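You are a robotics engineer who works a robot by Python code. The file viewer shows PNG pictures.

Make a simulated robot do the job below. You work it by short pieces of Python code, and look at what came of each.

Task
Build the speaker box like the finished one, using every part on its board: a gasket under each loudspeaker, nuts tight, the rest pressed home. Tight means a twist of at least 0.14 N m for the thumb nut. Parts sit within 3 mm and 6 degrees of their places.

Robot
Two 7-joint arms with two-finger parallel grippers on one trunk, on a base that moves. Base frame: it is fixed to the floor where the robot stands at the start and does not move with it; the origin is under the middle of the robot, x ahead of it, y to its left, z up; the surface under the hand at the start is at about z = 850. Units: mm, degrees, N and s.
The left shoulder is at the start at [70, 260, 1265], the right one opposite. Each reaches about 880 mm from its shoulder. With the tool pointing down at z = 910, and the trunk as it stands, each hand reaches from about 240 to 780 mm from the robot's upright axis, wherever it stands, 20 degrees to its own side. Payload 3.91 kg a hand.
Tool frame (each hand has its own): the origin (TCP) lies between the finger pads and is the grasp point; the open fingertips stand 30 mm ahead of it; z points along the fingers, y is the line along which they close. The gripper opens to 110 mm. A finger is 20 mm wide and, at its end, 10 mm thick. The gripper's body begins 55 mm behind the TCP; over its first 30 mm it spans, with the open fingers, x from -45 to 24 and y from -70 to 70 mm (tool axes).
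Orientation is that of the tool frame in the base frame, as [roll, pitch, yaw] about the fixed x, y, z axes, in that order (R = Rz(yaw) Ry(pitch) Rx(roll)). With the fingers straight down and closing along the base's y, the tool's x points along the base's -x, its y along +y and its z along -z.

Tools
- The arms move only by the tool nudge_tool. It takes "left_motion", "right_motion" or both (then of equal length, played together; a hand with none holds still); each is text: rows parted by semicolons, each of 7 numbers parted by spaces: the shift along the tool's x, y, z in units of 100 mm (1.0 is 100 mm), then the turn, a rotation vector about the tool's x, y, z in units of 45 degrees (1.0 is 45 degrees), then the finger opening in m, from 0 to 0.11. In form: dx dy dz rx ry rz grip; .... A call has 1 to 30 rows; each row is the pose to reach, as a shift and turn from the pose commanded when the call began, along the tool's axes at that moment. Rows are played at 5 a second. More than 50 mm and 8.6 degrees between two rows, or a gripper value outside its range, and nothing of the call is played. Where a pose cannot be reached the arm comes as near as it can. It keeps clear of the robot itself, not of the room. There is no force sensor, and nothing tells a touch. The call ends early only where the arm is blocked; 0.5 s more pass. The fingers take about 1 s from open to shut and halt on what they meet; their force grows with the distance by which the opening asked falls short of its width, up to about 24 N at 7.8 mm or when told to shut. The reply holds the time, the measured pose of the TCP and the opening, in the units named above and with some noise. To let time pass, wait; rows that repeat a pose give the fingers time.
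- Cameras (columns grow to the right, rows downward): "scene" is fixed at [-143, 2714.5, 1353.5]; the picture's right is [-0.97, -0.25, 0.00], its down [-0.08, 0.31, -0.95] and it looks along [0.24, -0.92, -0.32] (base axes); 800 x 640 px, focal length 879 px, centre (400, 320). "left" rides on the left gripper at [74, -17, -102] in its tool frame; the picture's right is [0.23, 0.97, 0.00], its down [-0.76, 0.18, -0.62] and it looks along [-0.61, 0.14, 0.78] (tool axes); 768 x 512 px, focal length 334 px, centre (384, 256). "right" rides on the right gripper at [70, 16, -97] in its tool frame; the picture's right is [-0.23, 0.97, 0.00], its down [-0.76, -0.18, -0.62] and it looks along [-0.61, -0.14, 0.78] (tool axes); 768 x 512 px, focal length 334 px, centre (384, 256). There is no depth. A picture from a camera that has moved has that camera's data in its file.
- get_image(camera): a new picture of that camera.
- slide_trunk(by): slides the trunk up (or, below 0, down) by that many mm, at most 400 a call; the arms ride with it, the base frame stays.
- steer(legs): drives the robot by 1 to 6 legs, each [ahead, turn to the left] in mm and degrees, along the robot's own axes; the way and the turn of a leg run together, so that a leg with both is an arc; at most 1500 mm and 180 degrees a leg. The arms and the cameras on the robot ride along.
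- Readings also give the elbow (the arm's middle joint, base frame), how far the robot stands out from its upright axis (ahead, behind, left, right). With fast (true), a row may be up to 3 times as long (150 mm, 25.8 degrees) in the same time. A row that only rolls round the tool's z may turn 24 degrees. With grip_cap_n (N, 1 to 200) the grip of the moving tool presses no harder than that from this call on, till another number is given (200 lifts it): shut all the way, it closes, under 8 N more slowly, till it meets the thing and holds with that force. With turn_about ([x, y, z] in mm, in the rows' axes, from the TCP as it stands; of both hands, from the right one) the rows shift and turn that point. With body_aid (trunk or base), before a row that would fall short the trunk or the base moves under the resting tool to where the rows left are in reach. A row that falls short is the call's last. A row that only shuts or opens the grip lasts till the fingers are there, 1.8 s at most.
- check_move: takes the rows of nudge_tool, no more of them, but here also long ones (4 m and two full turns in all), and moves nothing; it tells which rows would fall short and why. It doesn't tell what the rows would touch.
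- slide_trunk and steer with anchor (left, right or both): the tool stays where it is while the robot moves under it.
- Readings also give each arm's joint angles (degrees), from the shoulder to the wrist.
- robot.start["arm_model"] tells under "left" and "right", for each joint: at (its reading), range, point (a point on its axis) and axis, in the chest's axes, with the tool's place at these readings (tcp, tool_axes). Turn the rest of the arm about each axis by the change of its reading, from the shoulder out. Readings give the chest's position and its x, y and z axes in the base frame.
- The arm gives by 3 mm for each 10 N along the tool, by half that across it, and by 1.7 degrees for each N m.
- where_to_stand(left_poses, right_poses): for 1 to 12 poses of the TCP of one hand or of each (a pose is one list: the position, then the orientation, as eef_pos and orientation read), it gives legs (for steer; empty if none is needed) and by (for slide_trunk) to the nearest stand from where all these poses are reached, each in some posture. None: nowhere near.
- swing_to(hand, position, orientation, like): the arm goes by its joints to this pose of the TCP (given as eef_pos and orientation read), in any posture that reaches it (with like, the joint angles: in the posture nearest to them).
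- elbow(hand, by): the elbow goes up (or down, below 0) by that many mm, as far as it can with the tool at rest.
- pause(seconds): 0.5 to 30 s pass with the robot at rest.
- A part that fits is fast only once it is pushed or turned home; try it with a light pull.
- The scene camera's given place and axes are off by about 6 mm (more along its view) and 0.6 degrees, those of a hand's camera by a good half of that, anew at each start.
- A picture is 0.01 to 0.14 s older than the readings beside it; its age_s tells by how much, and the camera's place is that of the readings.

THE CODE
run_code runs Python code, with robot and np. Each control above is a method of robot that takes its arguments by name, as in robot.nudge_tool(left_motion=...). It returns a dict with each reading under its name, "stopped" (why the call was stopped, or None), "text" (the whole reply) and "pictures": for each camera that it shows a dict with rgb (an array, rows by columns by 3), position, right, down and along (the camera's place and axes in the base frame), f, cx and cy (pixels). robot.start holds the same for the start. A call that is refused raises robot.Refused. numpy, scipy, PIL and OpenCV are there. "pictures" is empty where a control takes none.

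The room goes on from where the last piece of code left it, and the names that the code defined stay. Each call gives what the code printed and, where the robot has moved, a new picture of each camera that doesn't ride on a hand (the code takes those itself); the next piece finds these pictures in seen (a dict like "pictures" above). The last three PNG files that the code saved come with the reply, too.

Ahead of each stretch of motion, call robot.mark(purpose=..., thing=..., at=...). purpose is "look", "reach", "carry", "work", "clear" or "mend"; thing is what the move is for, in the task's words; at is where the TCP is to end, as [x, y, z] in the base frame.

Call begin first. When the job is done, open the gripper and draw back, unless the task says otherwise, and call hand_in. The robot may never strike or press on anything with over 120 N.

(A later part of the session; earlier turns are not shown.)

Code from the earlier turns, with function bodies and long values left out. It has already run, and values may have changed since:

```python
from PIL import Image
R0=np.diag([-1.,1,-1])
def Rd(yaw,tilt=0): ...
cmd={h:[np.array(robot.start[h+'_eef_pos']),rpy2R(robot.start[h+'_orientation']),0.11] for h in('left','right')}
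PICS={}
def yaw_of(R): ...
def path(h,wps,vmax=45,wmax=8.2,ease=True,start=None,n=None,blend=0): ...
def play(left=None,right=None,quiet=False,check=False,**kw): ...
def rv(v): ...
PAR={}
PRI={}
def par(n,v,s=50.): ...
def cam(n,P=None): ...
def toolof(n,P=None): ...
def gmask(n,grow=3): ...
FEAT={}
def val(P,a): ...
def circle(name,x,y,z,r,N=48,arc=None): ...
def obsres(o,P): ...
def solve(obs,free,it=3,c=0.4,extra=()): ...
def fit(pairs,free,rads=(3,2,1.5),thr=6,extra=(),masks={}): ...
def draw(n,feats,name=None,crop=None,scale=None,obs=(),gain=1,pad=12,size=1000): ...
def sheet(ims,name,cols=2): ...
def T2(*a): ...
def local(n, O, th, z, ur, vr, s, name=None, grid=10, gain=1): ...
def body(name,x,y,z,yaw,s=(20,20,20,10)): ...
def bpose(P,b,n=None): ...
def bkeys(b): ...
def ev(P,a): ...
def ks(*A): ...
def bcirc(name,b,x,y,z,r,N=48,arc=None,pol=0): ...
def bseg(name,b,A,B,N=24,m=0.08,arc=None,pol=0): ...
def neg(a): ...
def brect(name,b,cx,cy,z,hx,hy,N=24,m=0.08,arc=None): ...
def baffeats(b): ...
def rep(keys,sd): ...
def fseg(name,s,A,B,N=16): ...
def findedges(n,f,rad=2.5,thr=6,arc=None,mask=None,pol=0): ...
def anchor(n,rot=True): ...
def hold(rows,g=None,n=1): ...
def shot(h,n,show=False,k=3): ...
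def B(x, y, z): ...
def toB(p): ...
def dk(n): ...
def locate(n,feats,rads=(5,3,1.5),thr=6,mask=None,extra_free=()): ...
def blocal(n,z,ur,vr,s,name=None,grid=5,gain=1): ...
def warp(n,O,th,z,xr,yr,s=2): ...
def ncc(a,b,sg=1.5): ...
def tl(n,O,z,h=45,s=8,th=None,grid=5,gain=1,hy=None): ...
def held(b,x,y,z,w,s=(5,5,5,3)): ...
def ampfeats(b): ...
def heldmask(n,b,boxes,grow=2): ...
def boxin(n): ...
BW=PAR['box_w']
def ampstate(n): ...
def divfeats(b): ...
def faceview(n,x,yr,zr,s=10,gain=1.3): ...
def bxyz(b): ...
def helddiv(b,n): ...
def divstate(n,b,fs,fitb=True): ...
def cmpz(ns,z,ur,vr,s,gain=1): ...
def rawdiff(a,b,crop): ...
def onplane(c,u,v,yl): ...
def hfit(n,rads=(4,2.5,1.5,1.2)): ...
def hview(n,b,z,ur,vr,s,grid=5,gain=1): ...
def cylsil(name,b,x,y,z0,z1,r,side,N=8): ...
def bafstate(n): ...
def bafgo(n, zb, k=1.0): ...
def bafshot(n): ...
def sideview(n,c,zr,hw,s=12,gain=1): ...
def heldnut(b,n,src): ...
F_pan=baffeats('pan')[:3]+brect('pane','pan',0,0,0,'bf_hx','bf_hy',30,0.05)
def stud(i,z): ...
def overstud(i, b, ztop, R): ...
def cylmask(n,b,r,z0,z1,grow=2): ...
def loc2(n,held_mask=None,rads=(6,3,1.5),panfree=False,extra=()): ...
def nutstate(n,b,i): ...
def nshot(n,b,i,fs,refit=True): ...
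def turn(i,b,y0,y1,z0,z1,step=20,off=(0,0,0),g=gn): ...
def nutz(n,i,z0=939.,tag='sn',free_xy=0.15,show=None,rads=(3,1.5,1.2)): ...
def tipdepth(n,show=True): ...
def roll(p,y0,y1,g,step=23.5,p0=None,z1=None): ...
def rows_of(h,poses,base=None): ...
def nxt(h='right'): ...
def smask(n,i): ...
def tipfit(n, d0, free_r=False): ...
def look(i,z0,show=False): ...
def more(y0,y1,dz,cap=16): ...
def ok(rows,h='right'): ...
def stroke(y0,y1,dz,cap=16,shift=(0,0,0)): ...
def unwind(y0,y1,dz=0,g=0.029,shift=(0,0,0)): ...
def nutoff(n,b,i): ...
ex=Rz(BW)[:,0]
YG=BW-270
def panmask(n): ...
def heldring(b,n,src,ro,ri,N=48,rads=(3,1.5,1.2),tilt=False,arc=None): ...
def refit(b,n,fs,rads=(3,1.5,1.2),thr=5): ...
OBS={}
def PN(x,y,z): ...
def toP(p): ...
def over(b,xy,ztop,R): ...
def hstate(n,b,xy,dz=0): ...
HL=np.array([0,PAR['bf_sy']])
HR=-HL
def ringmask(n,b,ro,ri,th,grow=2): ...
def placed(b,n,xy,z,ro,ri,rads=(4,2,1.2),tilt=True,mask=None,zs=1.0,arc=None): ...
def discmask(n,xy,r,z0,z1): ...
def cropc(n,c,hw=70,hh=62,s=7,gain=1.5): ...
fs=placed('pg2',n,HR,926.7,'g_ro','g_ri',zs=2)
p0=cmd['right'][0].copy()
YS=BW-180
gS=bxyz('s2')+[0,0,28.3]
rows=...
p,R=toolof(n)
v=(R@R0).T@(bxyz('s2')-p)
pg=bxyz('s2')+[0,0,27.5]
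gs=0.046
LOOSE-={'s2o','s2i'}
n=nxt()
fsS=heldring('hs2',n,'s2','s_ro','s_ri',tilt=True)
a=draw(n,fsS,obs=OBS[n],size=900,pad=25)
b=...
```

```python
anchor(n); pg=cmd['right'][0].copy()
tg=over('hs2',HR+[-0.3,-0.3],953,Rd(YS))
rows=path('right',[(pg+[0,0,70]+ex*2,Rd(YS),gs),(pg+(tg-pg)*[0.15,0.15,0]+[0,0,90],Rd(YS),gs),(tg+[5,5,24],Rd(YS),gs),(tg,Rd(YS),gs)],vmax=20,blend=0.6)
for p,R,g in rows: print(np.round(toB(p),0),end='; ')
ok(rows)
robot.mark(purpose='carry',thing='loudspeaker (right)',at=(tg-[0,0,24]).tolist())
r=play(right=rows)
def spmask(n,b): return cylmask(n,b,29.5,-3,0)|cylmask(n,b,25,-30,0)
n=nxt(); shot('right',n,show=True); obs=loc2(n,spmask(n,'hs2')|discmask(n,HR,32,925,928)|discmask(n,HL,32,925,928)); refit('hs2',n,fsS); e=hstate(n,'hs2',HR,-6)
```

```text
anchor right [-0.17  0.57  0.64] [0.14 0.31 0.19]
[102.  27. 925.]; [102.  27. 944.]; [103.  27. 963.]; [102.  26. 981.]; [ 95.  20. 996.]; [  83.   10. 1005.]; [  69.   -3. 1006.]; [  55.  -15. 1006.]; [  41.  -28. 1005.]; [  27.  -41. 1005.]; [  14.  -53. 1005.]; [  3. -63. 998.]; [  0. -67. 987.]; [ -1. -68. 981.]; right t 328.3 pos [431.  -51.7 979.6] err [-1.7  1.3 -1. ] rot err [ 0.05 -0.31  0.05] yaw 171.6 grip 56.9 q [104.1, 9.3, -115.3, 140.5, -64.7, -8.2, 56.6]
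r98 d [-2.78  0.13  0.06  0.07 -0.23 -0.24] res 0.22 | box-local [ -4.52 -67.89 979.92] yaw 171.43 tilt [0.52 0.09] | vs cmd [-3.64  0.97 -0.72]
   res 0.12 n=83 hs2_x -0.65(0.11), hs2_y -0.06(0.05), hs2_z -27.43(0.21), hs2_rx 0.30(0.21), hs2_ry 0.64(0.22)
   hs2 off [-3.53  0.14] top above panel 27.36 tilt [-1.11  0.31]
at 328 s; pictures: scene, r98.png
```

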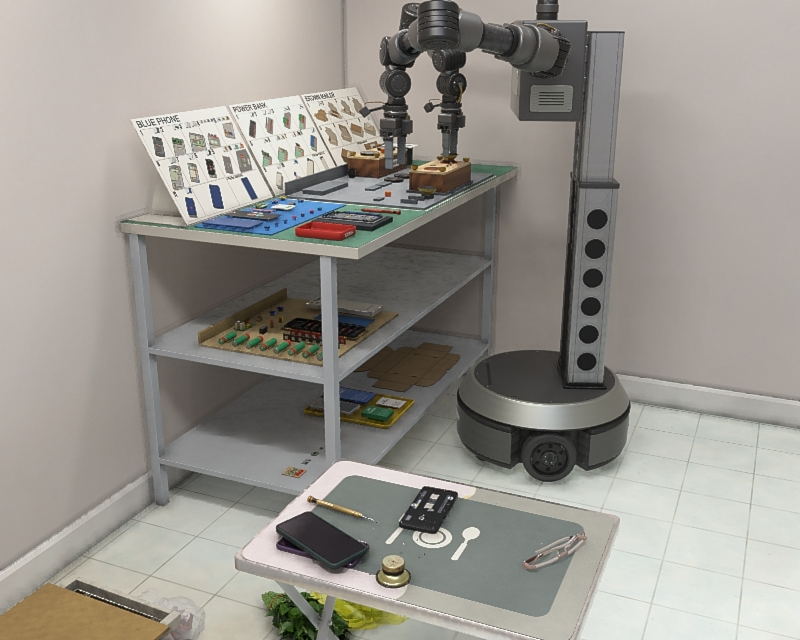

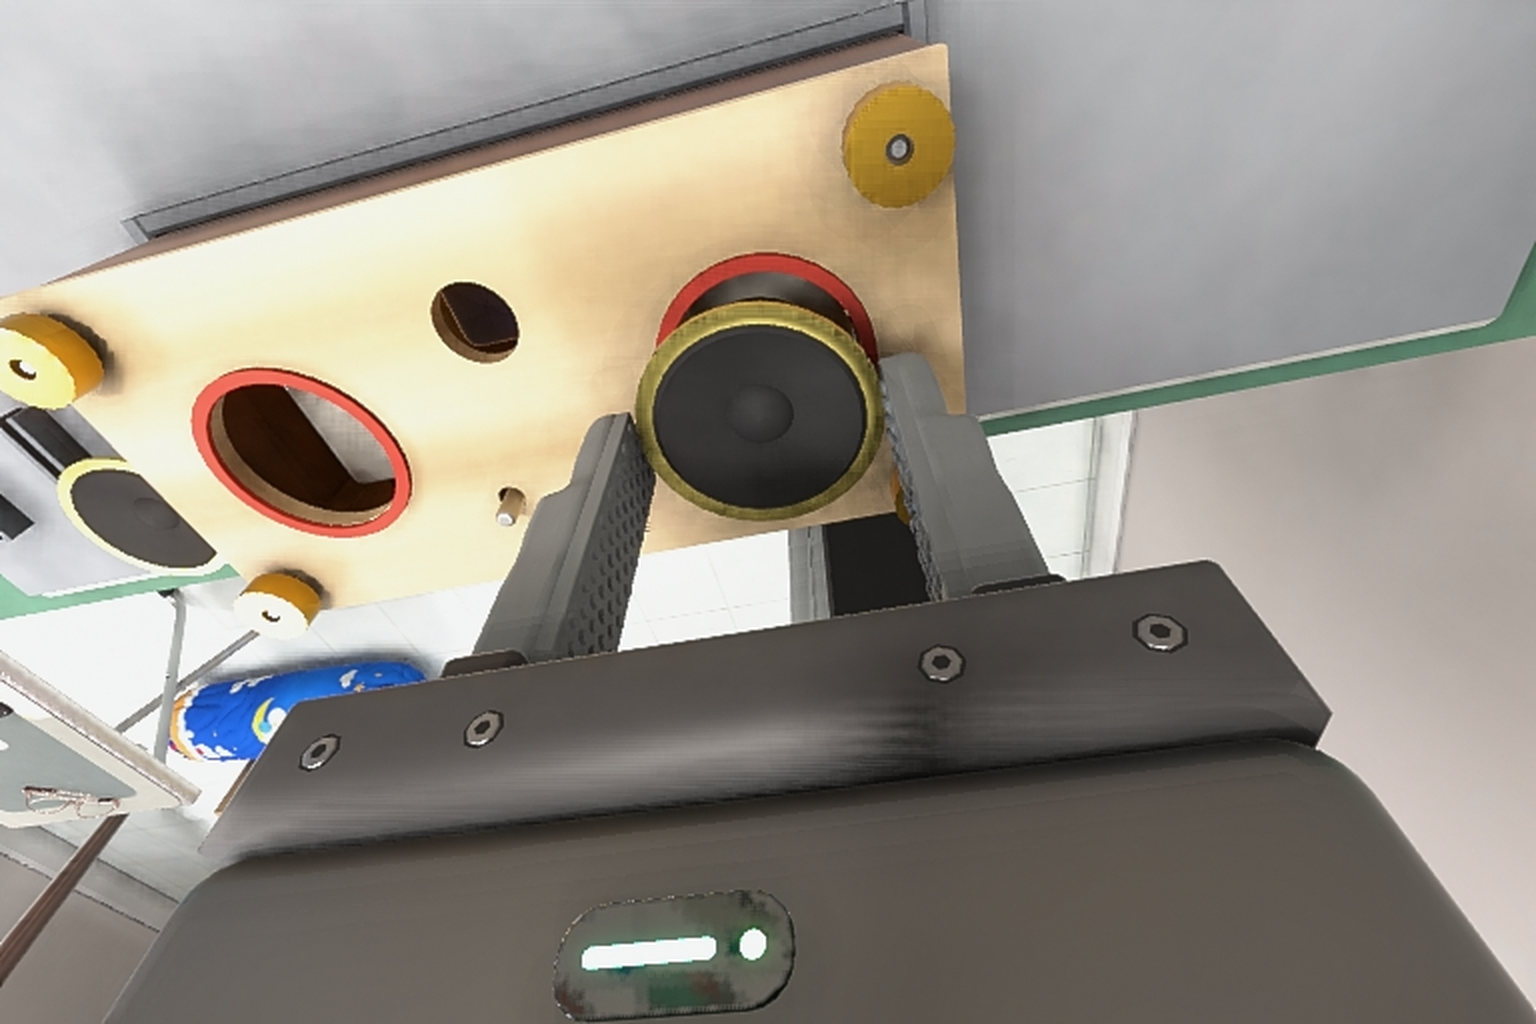

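```python
fa=placed('pg1',n,HL,926.7,'g_ro','g_ri',zs=0.15,tilt=False)
fb=placed('pg2',n,HR+[-0.8,-1],926.7,'g_ro','g_ri',zs=0.15,mask=spmask(n,'hs2'),tilt=False); print(toP(bxyz('pg2'))-np.r_[HR,0])
draw(n,F_pan+fa+fb+fsS,'a.png',obs=obs,crop=(0,10,520,330),scale=3.2)
```

```text
pg1 res 0.10 n=128 off [-0.97 -0.23  1.6 ] sd [0.05 0.13 0.12 0.1  0.13] tilt [np.float64(0.15), np.float64(-0.21)]
   pg2 res 0.11 n=34 off [-1.08 -0.54  1.53] sd [0.11 0.06 0.15 0.95 1.06] tilt [np.float64(1.26), np.float64(2.11)]
[-1.87530379 -1.53709288  1.53049244]
at 328 s; pictures: a.png
```

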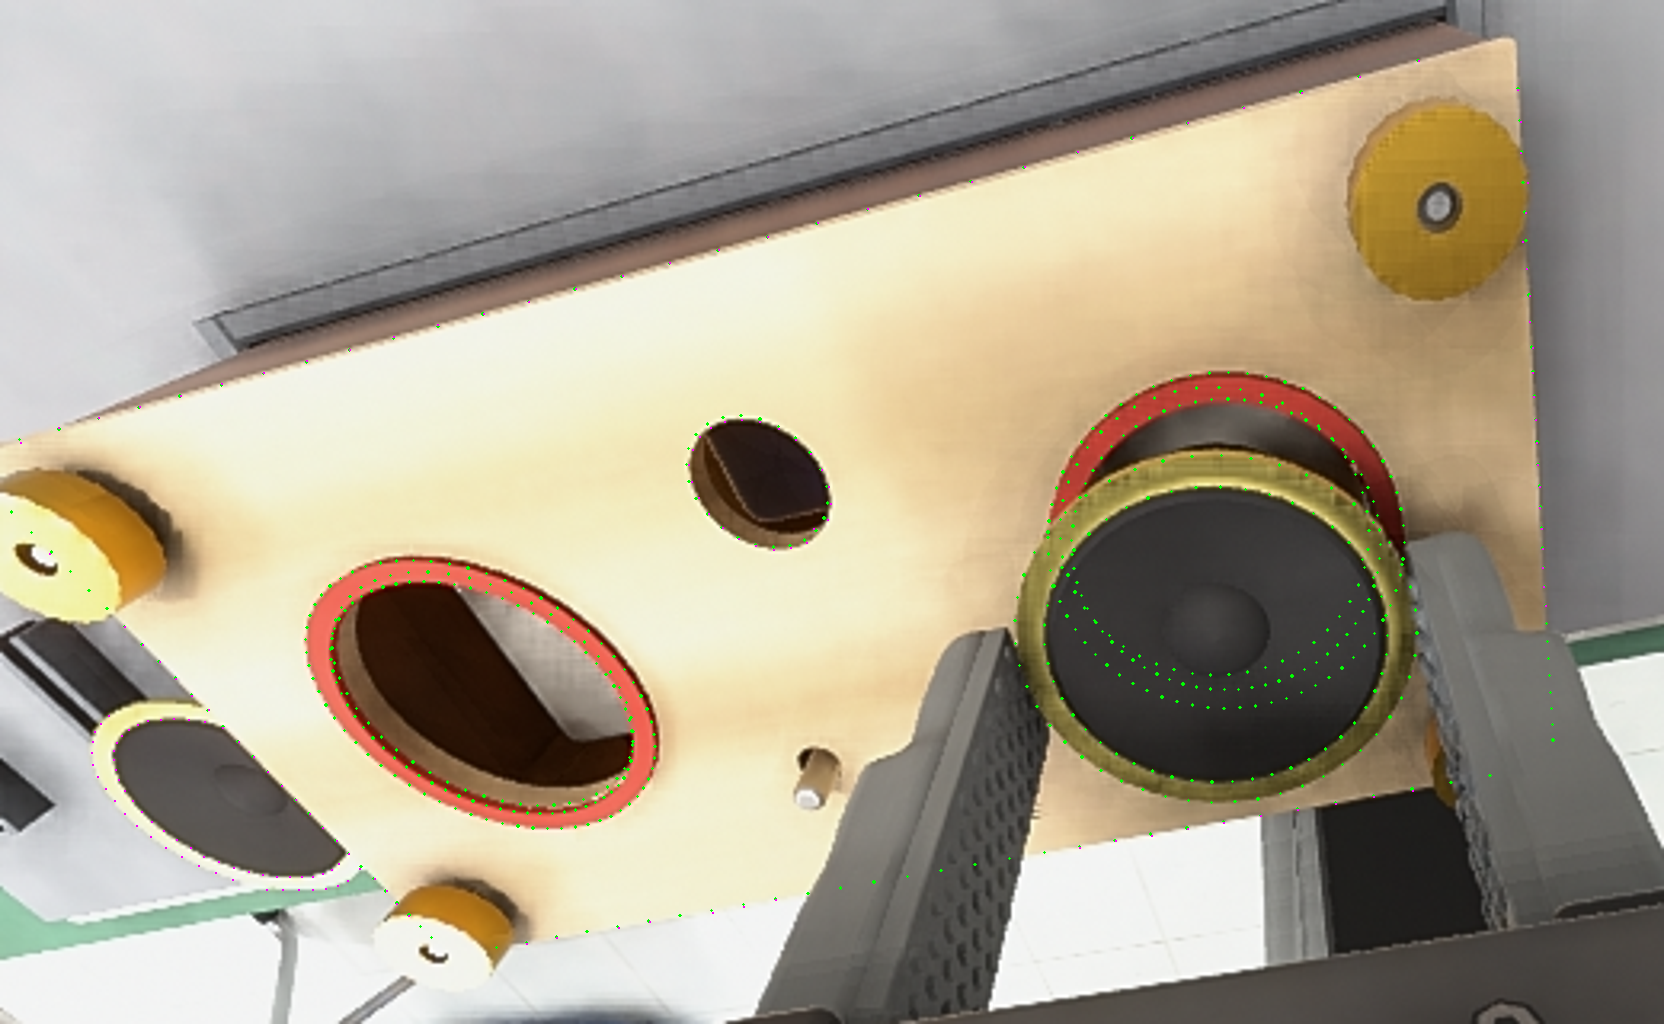

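```python
F_N=[]
par('N_z',938.25,0.5)
for i in range(4):
    s=stud(i,938.25); body('N%d'%i,*s,0,s=(0.4,0.4,0.3,1))
    F_N+=[bcirc('N%do'%i,'N%d'%i,0,0,0,'nut_r',40,'far')]
for b in('pg1','pg2'):
    for k in('_rx','_ry'): PAR.pop(b+k,None)
for b,H in(('pg1',HL),('pg2',HR+[-0.9,-1.0])):
    s=PN(*H,926.7)
    for k,v,ss in zip('xyz',s,(1,1,0.3)): PAR[b+'_'+k]=v; PRI[b+'_'+k]=(v,ss)
F_pg={b:[bcirc(b+'o',b,0,0,0,'g_ro',64,'far'),bcirc(b+'i',b,0,0,0,'g_ri',64)] for b in('pg1','pg2')}
```

```text
at 328 s; pictures: none, as the robot has not moved
```

```python
def nutmasks(n):
    m=np.zeros((512,768),bool); c=cam(n)
    for i in range(4):
        if (bxyz('N%d'%i)-c['position'])@c['along']>40: m|=cylmask(n,'N%d'%i,10.7,-13,0,1)
    return m
def gmasks(n,bs):
    m=np.zeros((512,768),bool); c=cam(n)
    for b in bs:
        if (bxyz(b)-c['position'])@c['along']>50: m|=cylmask(n,b,29.5,-2,0,1)
    return m
sets={'r71':(cylmask('r71','hnD',11,-12,0),[1,2,3],[]),'r59':(cylmask('r59','hnC',11,-12,0),[3],[]),'r84':(None,[0,2],['pg1']),'r88':(ringmask('r88','hg2',29,25,1.8),[1,3],[]),'r94':(None,[1,3],['pg2']),'r95':(None,[1,3],['pg2']),'r98':(spmask('r98','hs2'),[0,1,2],['pg1','pg2']),'r96':(None,[1],[]),'r85':(None,[0],[])}
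LO={'r71':['s1o','s1i','s2o','s2i','grRo','grLo','kLo'],'r59':['grRo','grLo','grRb','grLb'],'r84':['s1o','s2o','s2i','grLo','grLb','g2o','g2i'],'r88':['grRo','grLo','grRb','grLb'],'r94':['grRo','grLo','grRb','grLb'],'r95':['grRo','grLo','grRb','grLb'],'r98':['s1o','s1i'],'r96':['s2o','s2i','grLo','kLo'],'r85':['s2o','s2i','grLo','g2o','g2i']}
free=[k for n_ in sets for k in dk(n_)]+['N%d_%s'%(i,a) for i in range(4) for a in'xyz']+[b+'_'+a for b in('pg1','pg2') for a in'xyz']
for rad in(3.5,2,1.3):
    obs=[]
    for n_,(hm,Ns,gs_) in sets.items():
        hm=np.zeros((512,768),bool) if hm is None else hm; nm=nutmasks(n_); gm=gmasks(n_,gs_); pm=panmask(n_)
        L=[(f,hm|nm|gm) for f in(['pan_s1','pan_s2','pan_p']+([] if n_=='r98' else ['pane0','pane1','pane2','pane3']))]+[('N%do'%i,hm) for i in Ns]+[(f,hm) for b in gs_ for f in F_pg[b]]+[(f,hm|pm|nm) for f in LO[n_]]
        obs+=[o for o in(findedges(n_,f,rad,6,mask=m) for f,m in L) if o]
    sd=solve(obs,free,it=3,c=max(0.35,rad/4))
for n_ in sets: print(n_,np.round([PAR[k] for k in dk(n_)],2),'res %.2f'%np.median(np.abs(np.concatenate([o['r'] for o in obs if o['n']==n_]))))
for i in range(4): print('N',i,np.round(toP(bxyz('N%d'%i)),2))
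print('pg1',np.round(toP(bxyz('pg1'))-np.r_[HL,0],2),'pg2',np.round(toP(bxyz('pg2'))-np.r_[HR,0],2))
e=hstate(n,'hs2',HR,-6)
draw(n,F_pan+F_pg['pg1']+F_pg['pg2']+F_N+['s1o'],'a.png',obs=obs,crop=(0,10,520,330),scale=3.2)
```

```text
r71 [-1.19  0.19  0.02  0.19 -0.24 -0.16] res 0.19
r59 [-1.37  0.67  0.59 -0.06 -0.26 -0.06] res 0.18
r84 [-0.76  0.14 -0.03  0.08 -0.08  0.03] res 0.17
r88 [-1.    0.22  0.5   0.03 -0.19 -0.1 ] res 0.16
r94 [-1.12  0.64 -0.45 -0.05 -0.21 -0.14] res 0.17
r95 [-0.82  0.47 -0.63 -0.11 -0.16 -0.13] res 0.13
r98 [-1.68  0.64 -0.23  0.08  0.1  -0.12] res 0.15
r96 [-0.22  0.24 -0.21 -0.05 -0.05  0.14] res 0.11
r85 [-1.56 -0.41  0.7  -0.01  0.07  0.02] res 0.09
N 0 [ 44.11 107.01  13.21]
N 1 [  44.38 -106.52   13.2 ]
N 2 [-45.59 106.59  13.23]
N 3 [ -45.29 -106.74   13.22]
pg1 [-0.24 -0.24  1.81] pg2 [-1.01 -0.6   1.26]
   hs2 off [-2.71  0.78] top above panel 27.06 tilt [-0.78  0.3 ]
at 328 s; pictures: a.png
```

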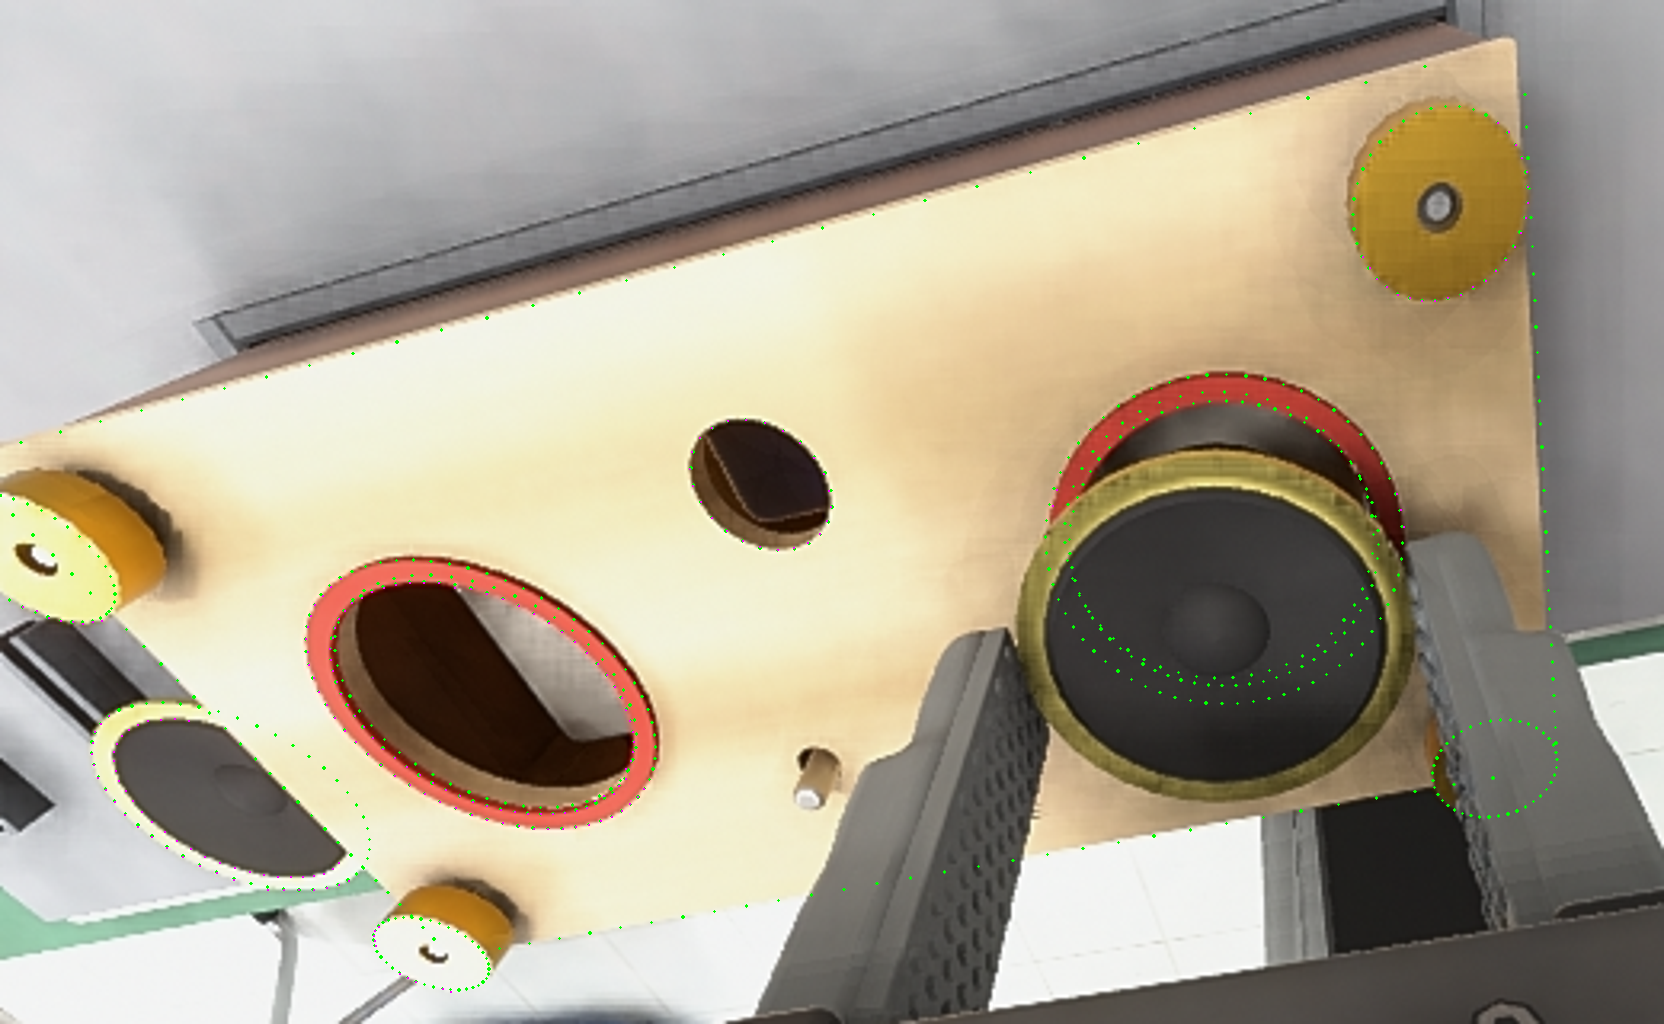

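```python
PLACED={'pg1':(F_pg['pg1'],29.5,2),'pg2':(F_pg['pg2'],29.5,2)}; HOLES=['pan_p']
def loc3(n,hm=None,rads=(5,2.5,1.3),skip=()):
    hm=np.zeros((512,768),bool) if hm is None else hm
    for rad in rads:
        c=cam(n); cl=toP(c['position']); nm=nutmasks(n); pm=panmask(n); ms={}
        for b,(fs,rr,hh) in PLACED.items():
            ms[b]=cylmask(n,b,rr,-hh,0,1) if (bxyz(b)-c['position'])@c['along']>45 else np.zeros_like(hm)
        allm=hm|nm
        for m in ms.values(): allm=allm|m
        L=[(f,allm) for f in HOLES]
        for f in('pane0','pane1','pane2','pane3'):
            m_=toP(FEAT[f]['fn'](PAR,n)[0].mean(0)); k=0 if abs(m_[0])>50 else 1
            if cl[k]*np.sign(m_[k])<abs(m_[k]) or cl[k]*np.sign(m_[k])>abs(m_[k])+60: L.append((f,allm))
        L+=[(f,hm) for f in F_N]+[(f,hm|nm) for b in PLACED if b not in skip for f in PLACED[b][0]]+[(f,allm|pm) for f in LOOSE]
        obs=[o for o in(findedges(n,f,rad,6,mask=m) for f,m in L) if o]
        sd=solve(obs,dk(n),it=3,c=max(0.35,rad/4))
    p,R=toolof(n); OBS[n]=obs
    print(n,'d',np.round([PAR[k] for k in dk(n)],2),'sd',np.round([sd[k] for k in dk(n)[:3]],2),'res %.2f'%np.median(np.abs(np.concatenate([o['r'] for o in obs]))),'| pan-local',np.round(toP(p)[:2],2),'z %.2f'%p[2],'yaw %.2f'%yaw_of(R),'tilt',np.round(np.degrees(R[:2,2]),2),'| vs cmd',np.round(p-PICS[n]['cmd'][0],2))
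    return obs
obs=loc3(n,spmask(n,'hs2'),rads=(2.5,1.3)); e=hstate(n,'hs2',HR,-6)
anchor(n); TS=HR+[-0.6,-0.45]
Rs=rv([-0.25,0,0])@Rd(YS) if False else Rd(YS)
tg=over('hs2',TS,937.5,Rs)
rows=path('right',[(tg+[0,0,10],Rs,gs),(tg,Rs,gs)],vmax=7,n=4); ok(rows); r=play(right=rows)
n=nxt(); shot('right',n); obs=loc3(n,spmask(n,'hs2')); refit('hs2',n,fsS); e=hstate(n,'hs2',TS,-6)
draw(n,F_pan+F_pg['pg1']+F_pg['pg2']+F_N+fsS,'a.png',obs=obs,crop=(60,10,520,330),scale=3.2)
```

```text
r98 d [-1.66  0.46  0.15  0.02  0.14 -0.15] sd [0.06 0.05 0.08] res 0.18 | pan-local [ -3.48 -67.43] z 980.02 yaw 171.52 tilt [0.15 0.04] | vs cmd [-2.52  1.3  -0.63]
   hs2 off [-2.68  0.57] top above panel 27.45 tilt [-0.74  0.36]
anchor right [-2.52  1.3  -0.63] [ 0.04 -0.15 -0.03]
right t 329.5 pos [434.4 -53.3 964.2] err [ 2.2 -0.3 -0.7] rot err [ 0.05 -0.31  0.05] yaw 171.6 grip 56.9 q [102.1, 9.3, -117.6, 138.9, -64.1, -10.8, 54.6]
r99 d [-1.02  0.17 -0.1  -0.02  0.12 -0.15] sd [0.05 0.05 0.07] res 0.14 | pan-local [ -0.21 -68.76] z 964.10 yaw 171.50 tilt [0.23 0.08] | vs cmd [ 0.99 -0.46 -0.84]
   res 0.11 n=80 hs2_x -0.71(0.11), hs2_y -0.05(0.05), hs2_z -27.33(0.21), hs2_rx 0.34(0.22), hs2_ry 0.64(0.23)
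   hs2 off [ 1.29 -0.29] top above panel 11.63 tilt [-0.81  0.35]
at 330 s; pictures: scene, a.png
```

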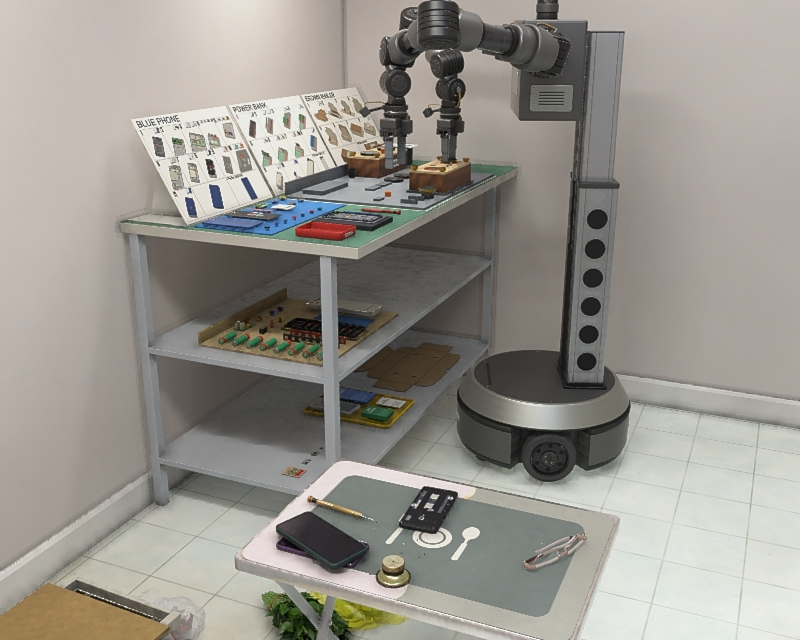

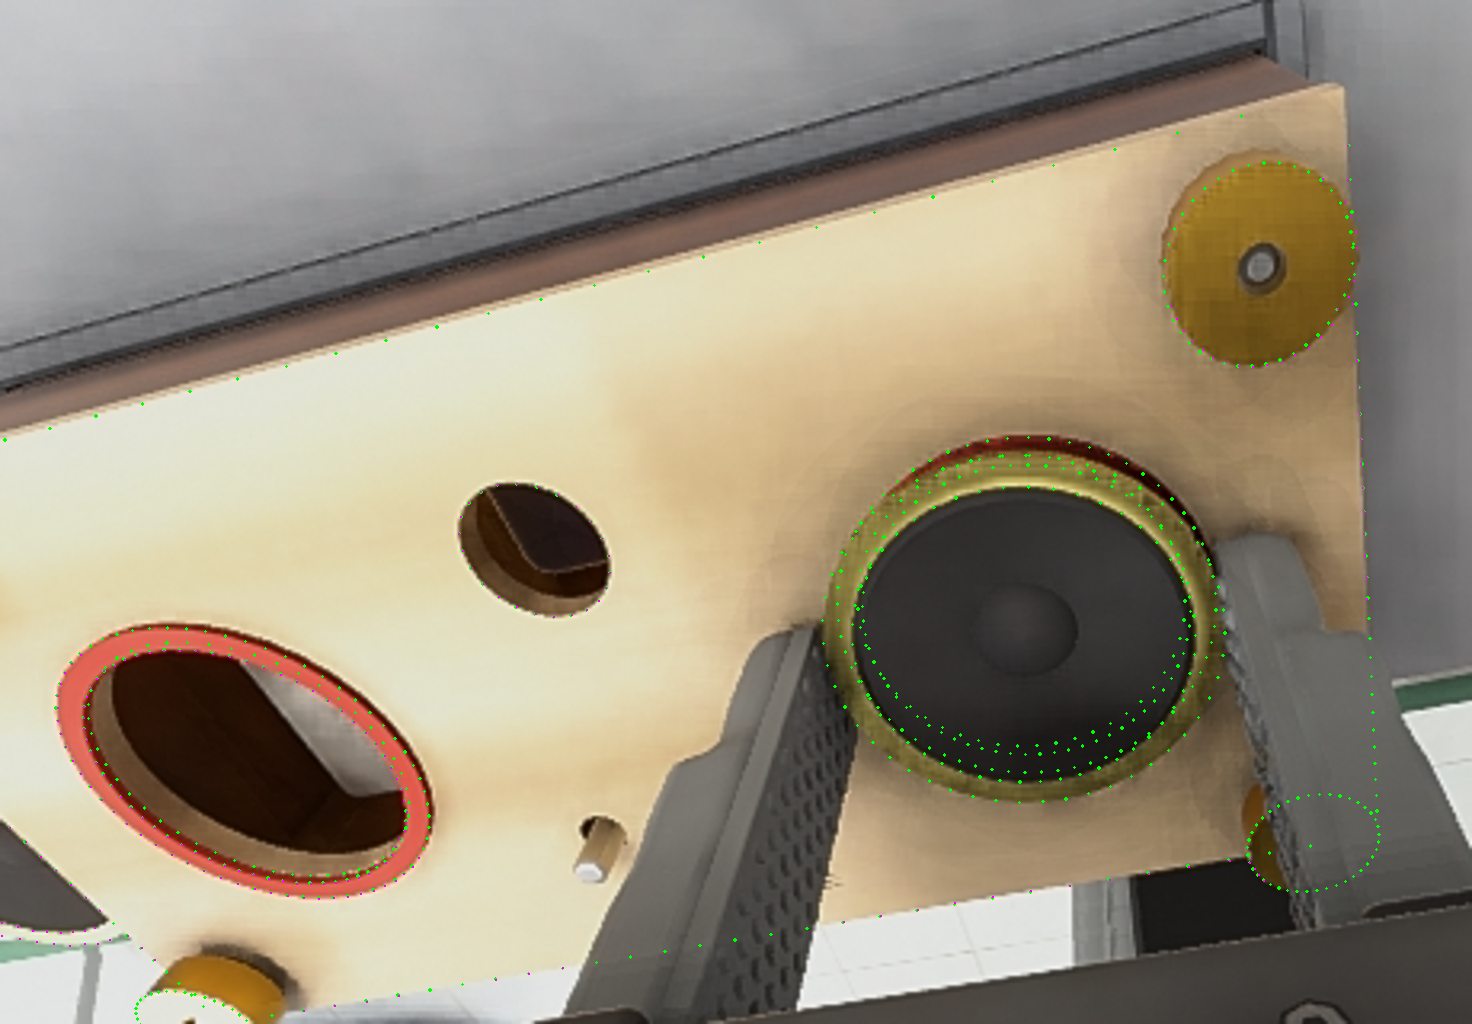

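```python
p=cmd['right'][0]+np.r_[-0.9*e,0]
r=play(right=[(p+[0,0,-0.8],Rs,gs),(p+[0,0,-3],Rs,gs),(p+[0,0,-5.2],Rs,gs)])
n=nxt(); shot('right',n); obs=loc3(n,spmask(n,'hs2'),skip=['pg2']); refit('hs2',n,fsS); e=hstate(n,'hs2',HR,-3)
a=draw(n,fsS,obs=obs,size=800,pad=14,gain=1.4); sheet([a,cropc(n,PN(*HR,929),72,66,6)],'a.png')
```

```text
right t 330.4 pos [432.7 -52.6 958.8] err [ 1.6 -0.  -0.9] rot err [-0.04 -0.3   0.05] yaw 171.6 grip 56.9 q [101.3, 8.9, -117.9, 138.5, -64.2, -11.6, 54.5]
r100 d [-0.85 -0.23  0.1   0.05  0.11 -0.12] sd [0.05 0.05 0.07] res 0.16 | pan-local [ -1.49 -68.26] z 959.38 yaw 171.54 tilt [0.22 0.02] | vs cmd [ 0.9  -0.21 -0.35]
   res 0.12 n=81 hs2_x -0.68(0.11), hs2_y -0.06(0.04), hs2_z -27.40(0.21), hs2_rx 0.26(0.22), hs2_ry -0.78(0.23)
   hs2 off [-0.74 -0.25] top above panel 6.84 tilt [0.59 0.12]
at 330 s; pictures: scene, a.png
```

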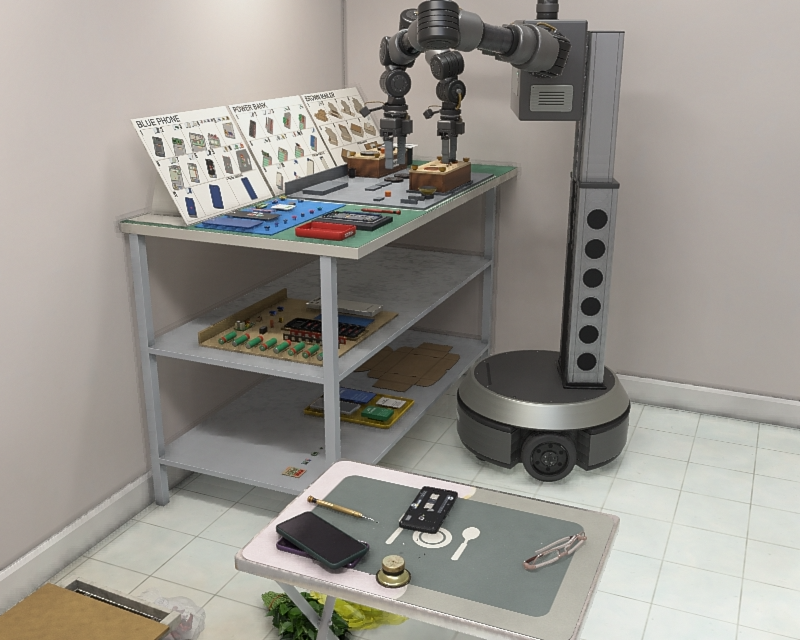

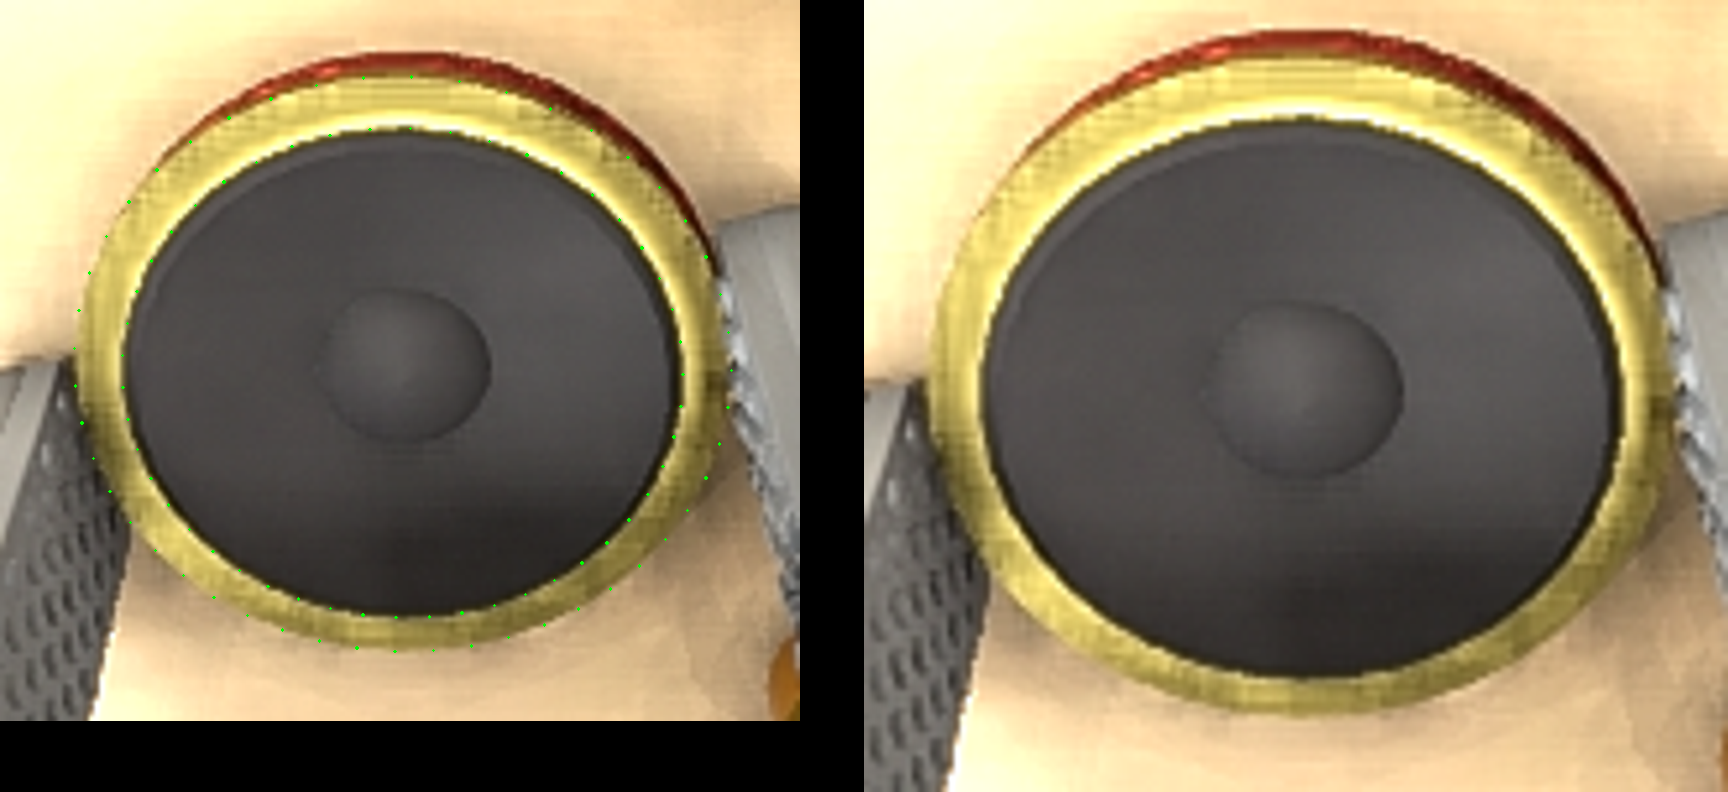

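```python
p=cmd['right'][0]+np.r_[-0.5*e,0]
robot.mark(purpose='work',thing='loudspeaker (right)',at=(p-[0,0,3]).tolist())
r=play(right=[(p+[0,0,-1.5],Rs,gs),(p+[0,0,-3.6],Rs,gs)])
n=nxt(); shot('right',n); obs=loc3(n,spmask(n,'hs2'),skip=['pg2']); refit('hs2',n,fsS); e=hstate(n,'hs2',HR,-3)
a=draw(n,fsS,obs=obs,size=800,pad=14,gain=1.4); sheet([a,cropc(n,PN(*HR,929),72,66,6)],'a.png')
```

```text
right t 331.1 pos [433.5 -52.5 957.9] err [2.  0.  1.8] rot err [-0.17 -0.48  0.15] yaw 171.7 grip 56.9 q [101.0, 8.9, -118.1, 138.5, -64.3, -11.9, 54.5]
r101 d [-1.85 -0.21  0.3   0.02  0.17 -0.21] sd [0.04 0.04 0.07] res 0.14 | pan-local [ -1.38 -68.14] z 957.76 yaw 171.52 tilt [ 0.33 -0.09] | vs cmd [ 0.64 -0.17  1.63]
   res 0.12 n=82 hs2_x -0.70(0.11), hs2_y -0.06(0.04), hs2_z -27.37(0.21), hs2_rx 0.27(0.23), hs2_ry -1.16(0.24)
   hs2 off [-0.57 -0.16] top above panel 5.25 tilt [0.86 0.19]
at 331 s; pictures: scene, a.png
```

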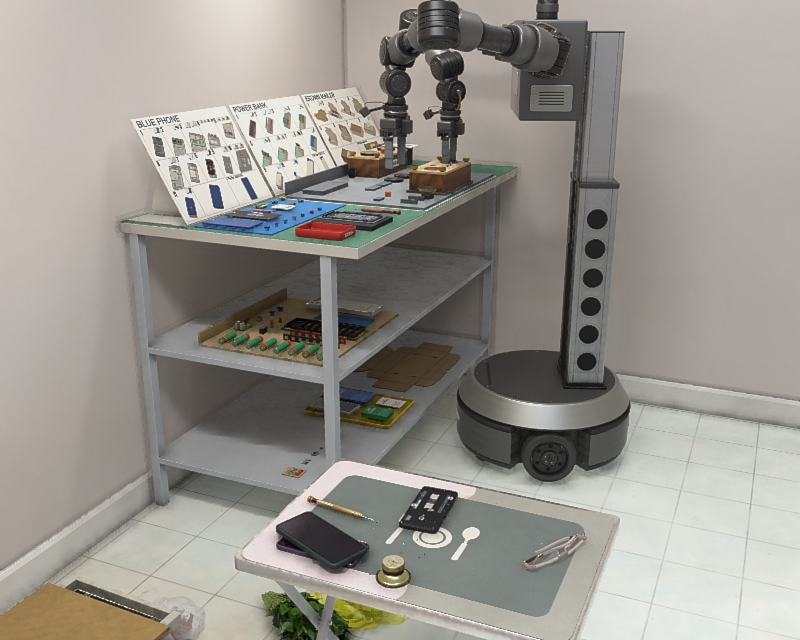

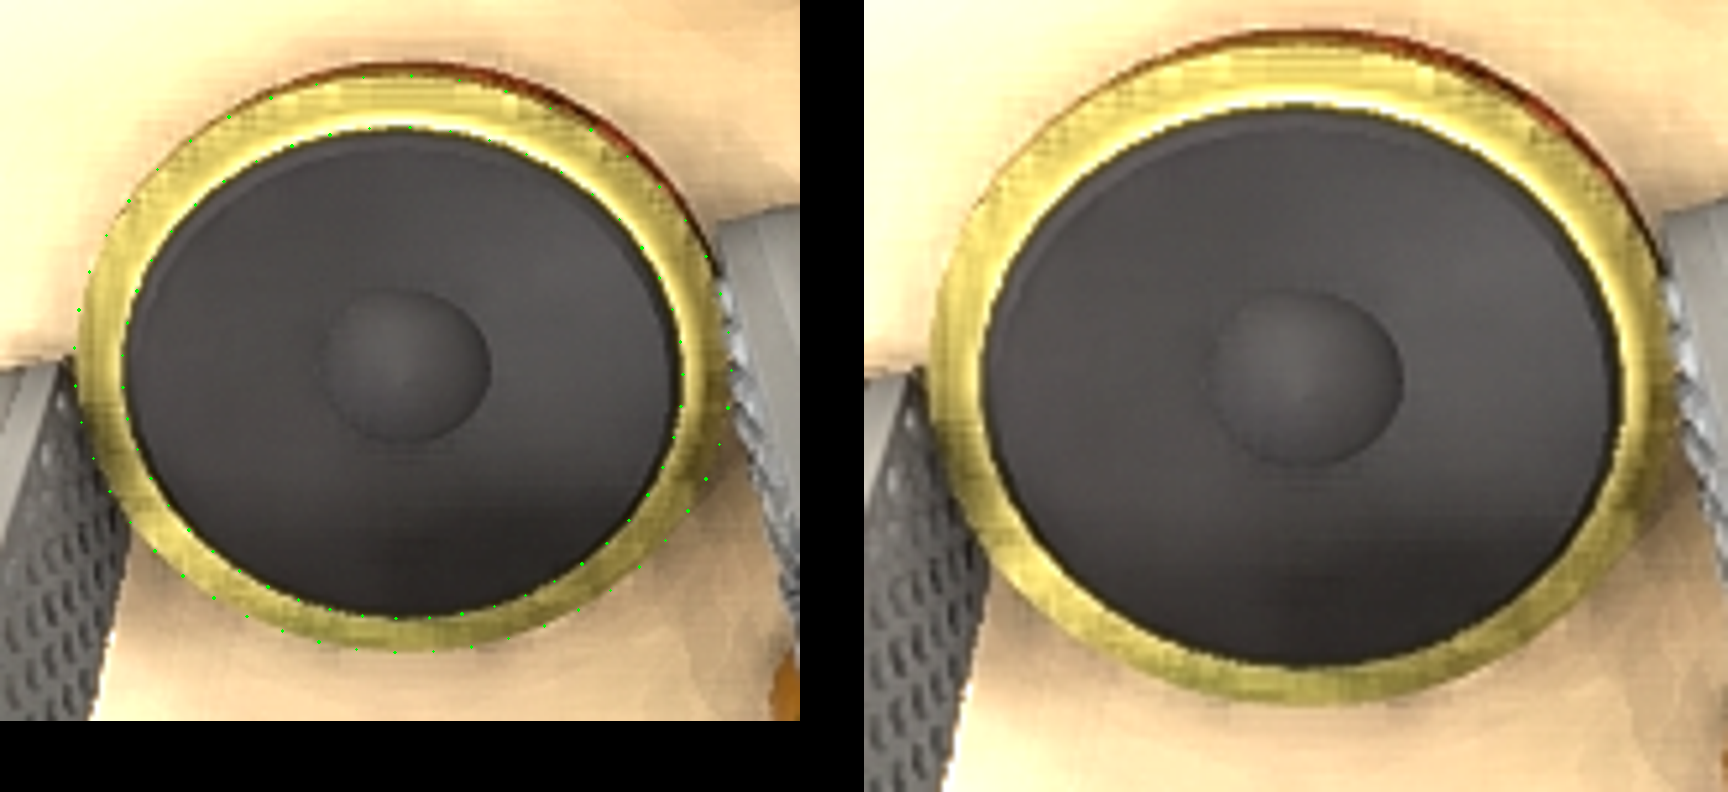

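```python
p1=cmd['right'][0].copy()
r=play(right=[(p1+[0,0,-2.5],Rs,gs),(p1+[0,0,-5],Rs,gs),(p1+[0,0,-5],Rs,gs)])
n=nxt(); shot('right',n); obs=loc3(n,spmask(n,'hs2'),skip=['pg2']); refit('hs2',n,fsS); e=hstate(n,'hs2',HR,-3)
a=draw(n,fsS,obs=obs,size=800,pad=14,gain=1.4); sheet([a,cropc(n,PN(*HR,929),72,66,6)],'a.png')
```

```text
right t 331.8 pos [433.4 -52.2 957.4] err [1.9 0.3 6.3] rot err [-0.61 -0.72  0.25] yaw 171.8 grip 56.9 q [101.0, 8.5, -118.1, 138.1, -64.6, -11.5, 54.6]
r102 d [-1.14 -0.21 -0.07  0.04  0.19 -0.23] sd [0.04 0.04 0.07] res 0.16 | pan-local [ -1.55 -67.83] z 957.25 yaw 171.56 tilt [ 0.46 -0.54] | vs cmd [0.52 0.16 6.12]
   res 0.11 n=83 hs2_x -0.68(0.11), hs2_y -0.07(0.04), hs2_z -27.39(0.21), hs2_rx 0.27(0.23), hs2_ry -1.20(0.24)
   hs2 off [-0.65 -0.08] top above panel 4.72 tilt [0.76 0.63]
at 332 s; pictures: scene, a.png
```

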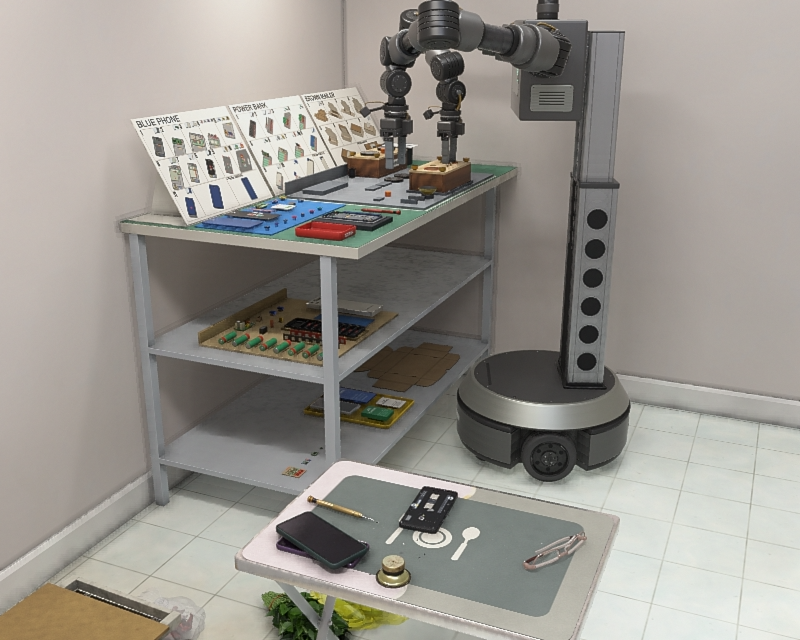

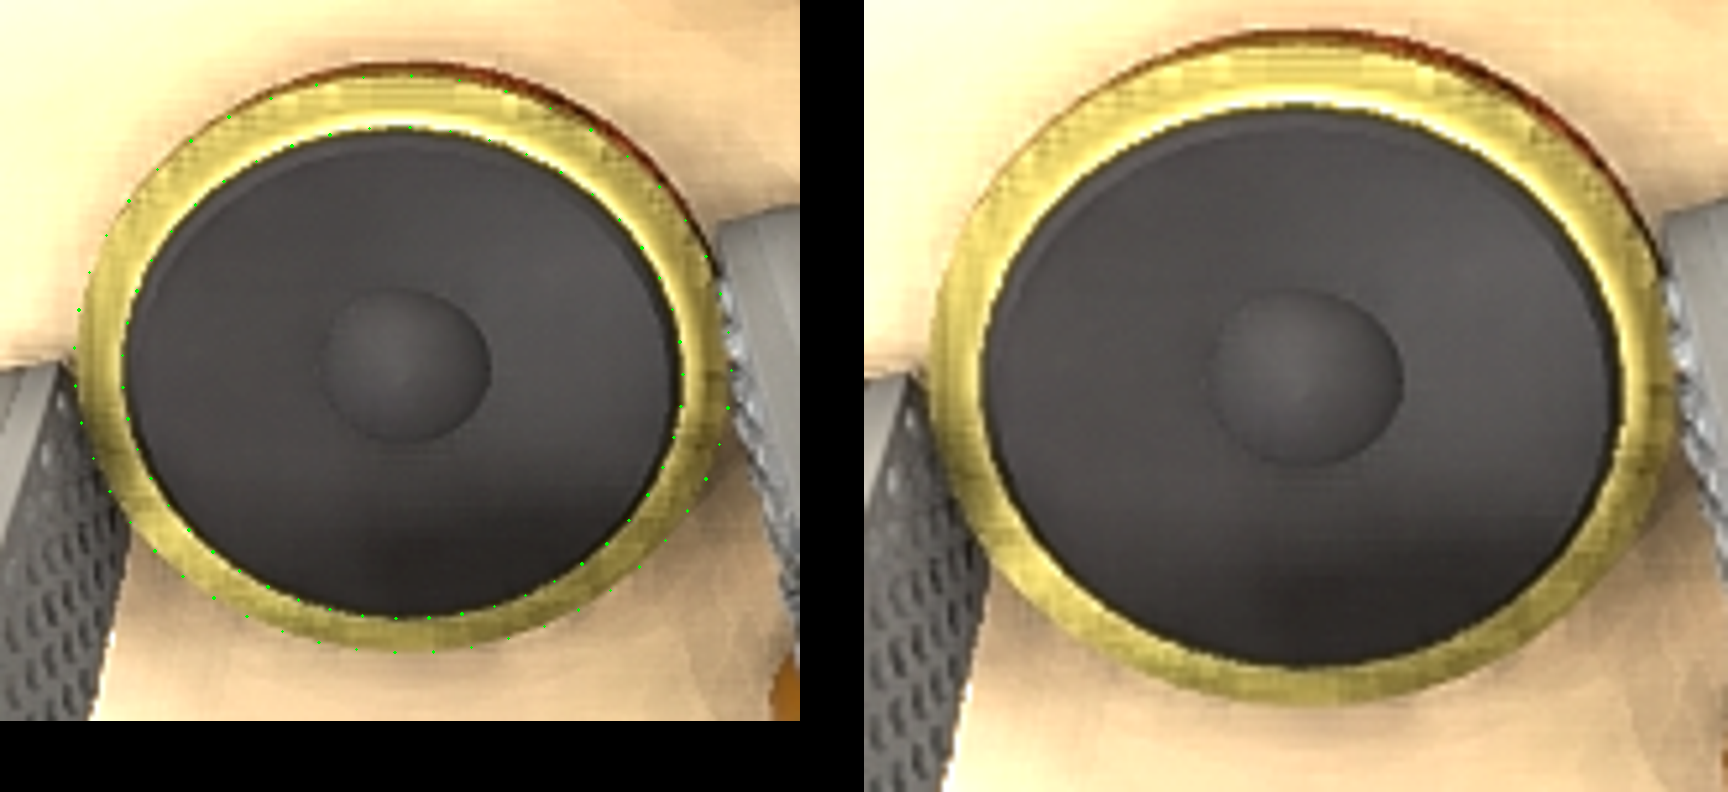

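```python
pn=p1.copy(); pn[2]=957.4
r=play(right=[(pn+[0,0,-3],Rs,gs),(pn,Rs,gs)])
na=nxt(); shot('right',na); obs=loc3(na,spmask(na,'hs2'),skip=['pg2']); refit('hs2',na,fsS); e=hstate(na,'hs2',HR,-3)
r=play(right=[(pn,Rs,gs),(pn,Rs,gs),(pn+[0,0,1.2],Rs,gs),(pn+[0,0,2.4],Rs,gs)],grip_cap_n=2)
n=nxt(); shot('right',n); obs=loc3(n,spmask(n,'hs2'),skip=['pg2']); refit('hs2',n,fsS); e=hstate(n,'hs2',HR,-3)
sheet([cropc(na,PN(*HR,929),72,66,6),cropc(n,PN(*HR,929),72,66,6)],'a.png')
```

```text
right t 332.5 pos [433.6 -52.5 957.7] err [2.1 0.  0.3] rot err [-0.27 -0.47  0.15] yaw 171.7 grip 56.9 q [101.0, 8.8, -117.9, 138.3, -64.4, -11.5, 54.5]
r103 d [-1.01 -0.04 -0.47 -0.08  0.19 -0.17] sd [0.04 0.03 0.06] res 0.13 | pan-local [ -1.37 -67.9 ] z 957.35 yaw 171.54 tilt [ 0.24 -0.31] | vs cmd [ 0.69  0.06 -0.05]
   res 0.11 n=82 hs2_x -0.69(0.11), hs2_y -0.06(0.04), hs2_z -27.38(0.21), hs2_rx 0.23(0.22), hs2_ry -0.79(0.24)
   hs2 off [-0.56 -0.05] top above panel 4.83 tilt [0.57 0.43]
right t 333.5 pos [432.8 -53.2 959.8] err [ 1.3 -0.7  0. ] rot err [ 0.07 -0.21  0.25] yaw 171.8 grip 57.7 q [101.1, 9.4, -117.8, 138.5, -64.3, -11.5, 54.1]
r104 d [-0.68  0.05 -0.95 -0.01  0.14 -0.24] sd [0.05 0.05 0.07] res 0.15 | pan-local [ -0.81 -68.5 ] z 958.58 yaw 171.53 tilt [0.06 0.08] | vs cmd [ 1.15 -0.61 -1.22]
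   res 0.10 n=83 hs2_x -0.68(0.11), hs2_y -0.06(0.04), hs2_z -27.42(0.21), hs2_rx 0.33(0.22), hs2_ry -0.59(0.23)
   hs2 off [-0.14 -0.47] top above panel 6.03 tilt [0.57 0.16]
at 334 s; pictures: scene, a.png
```

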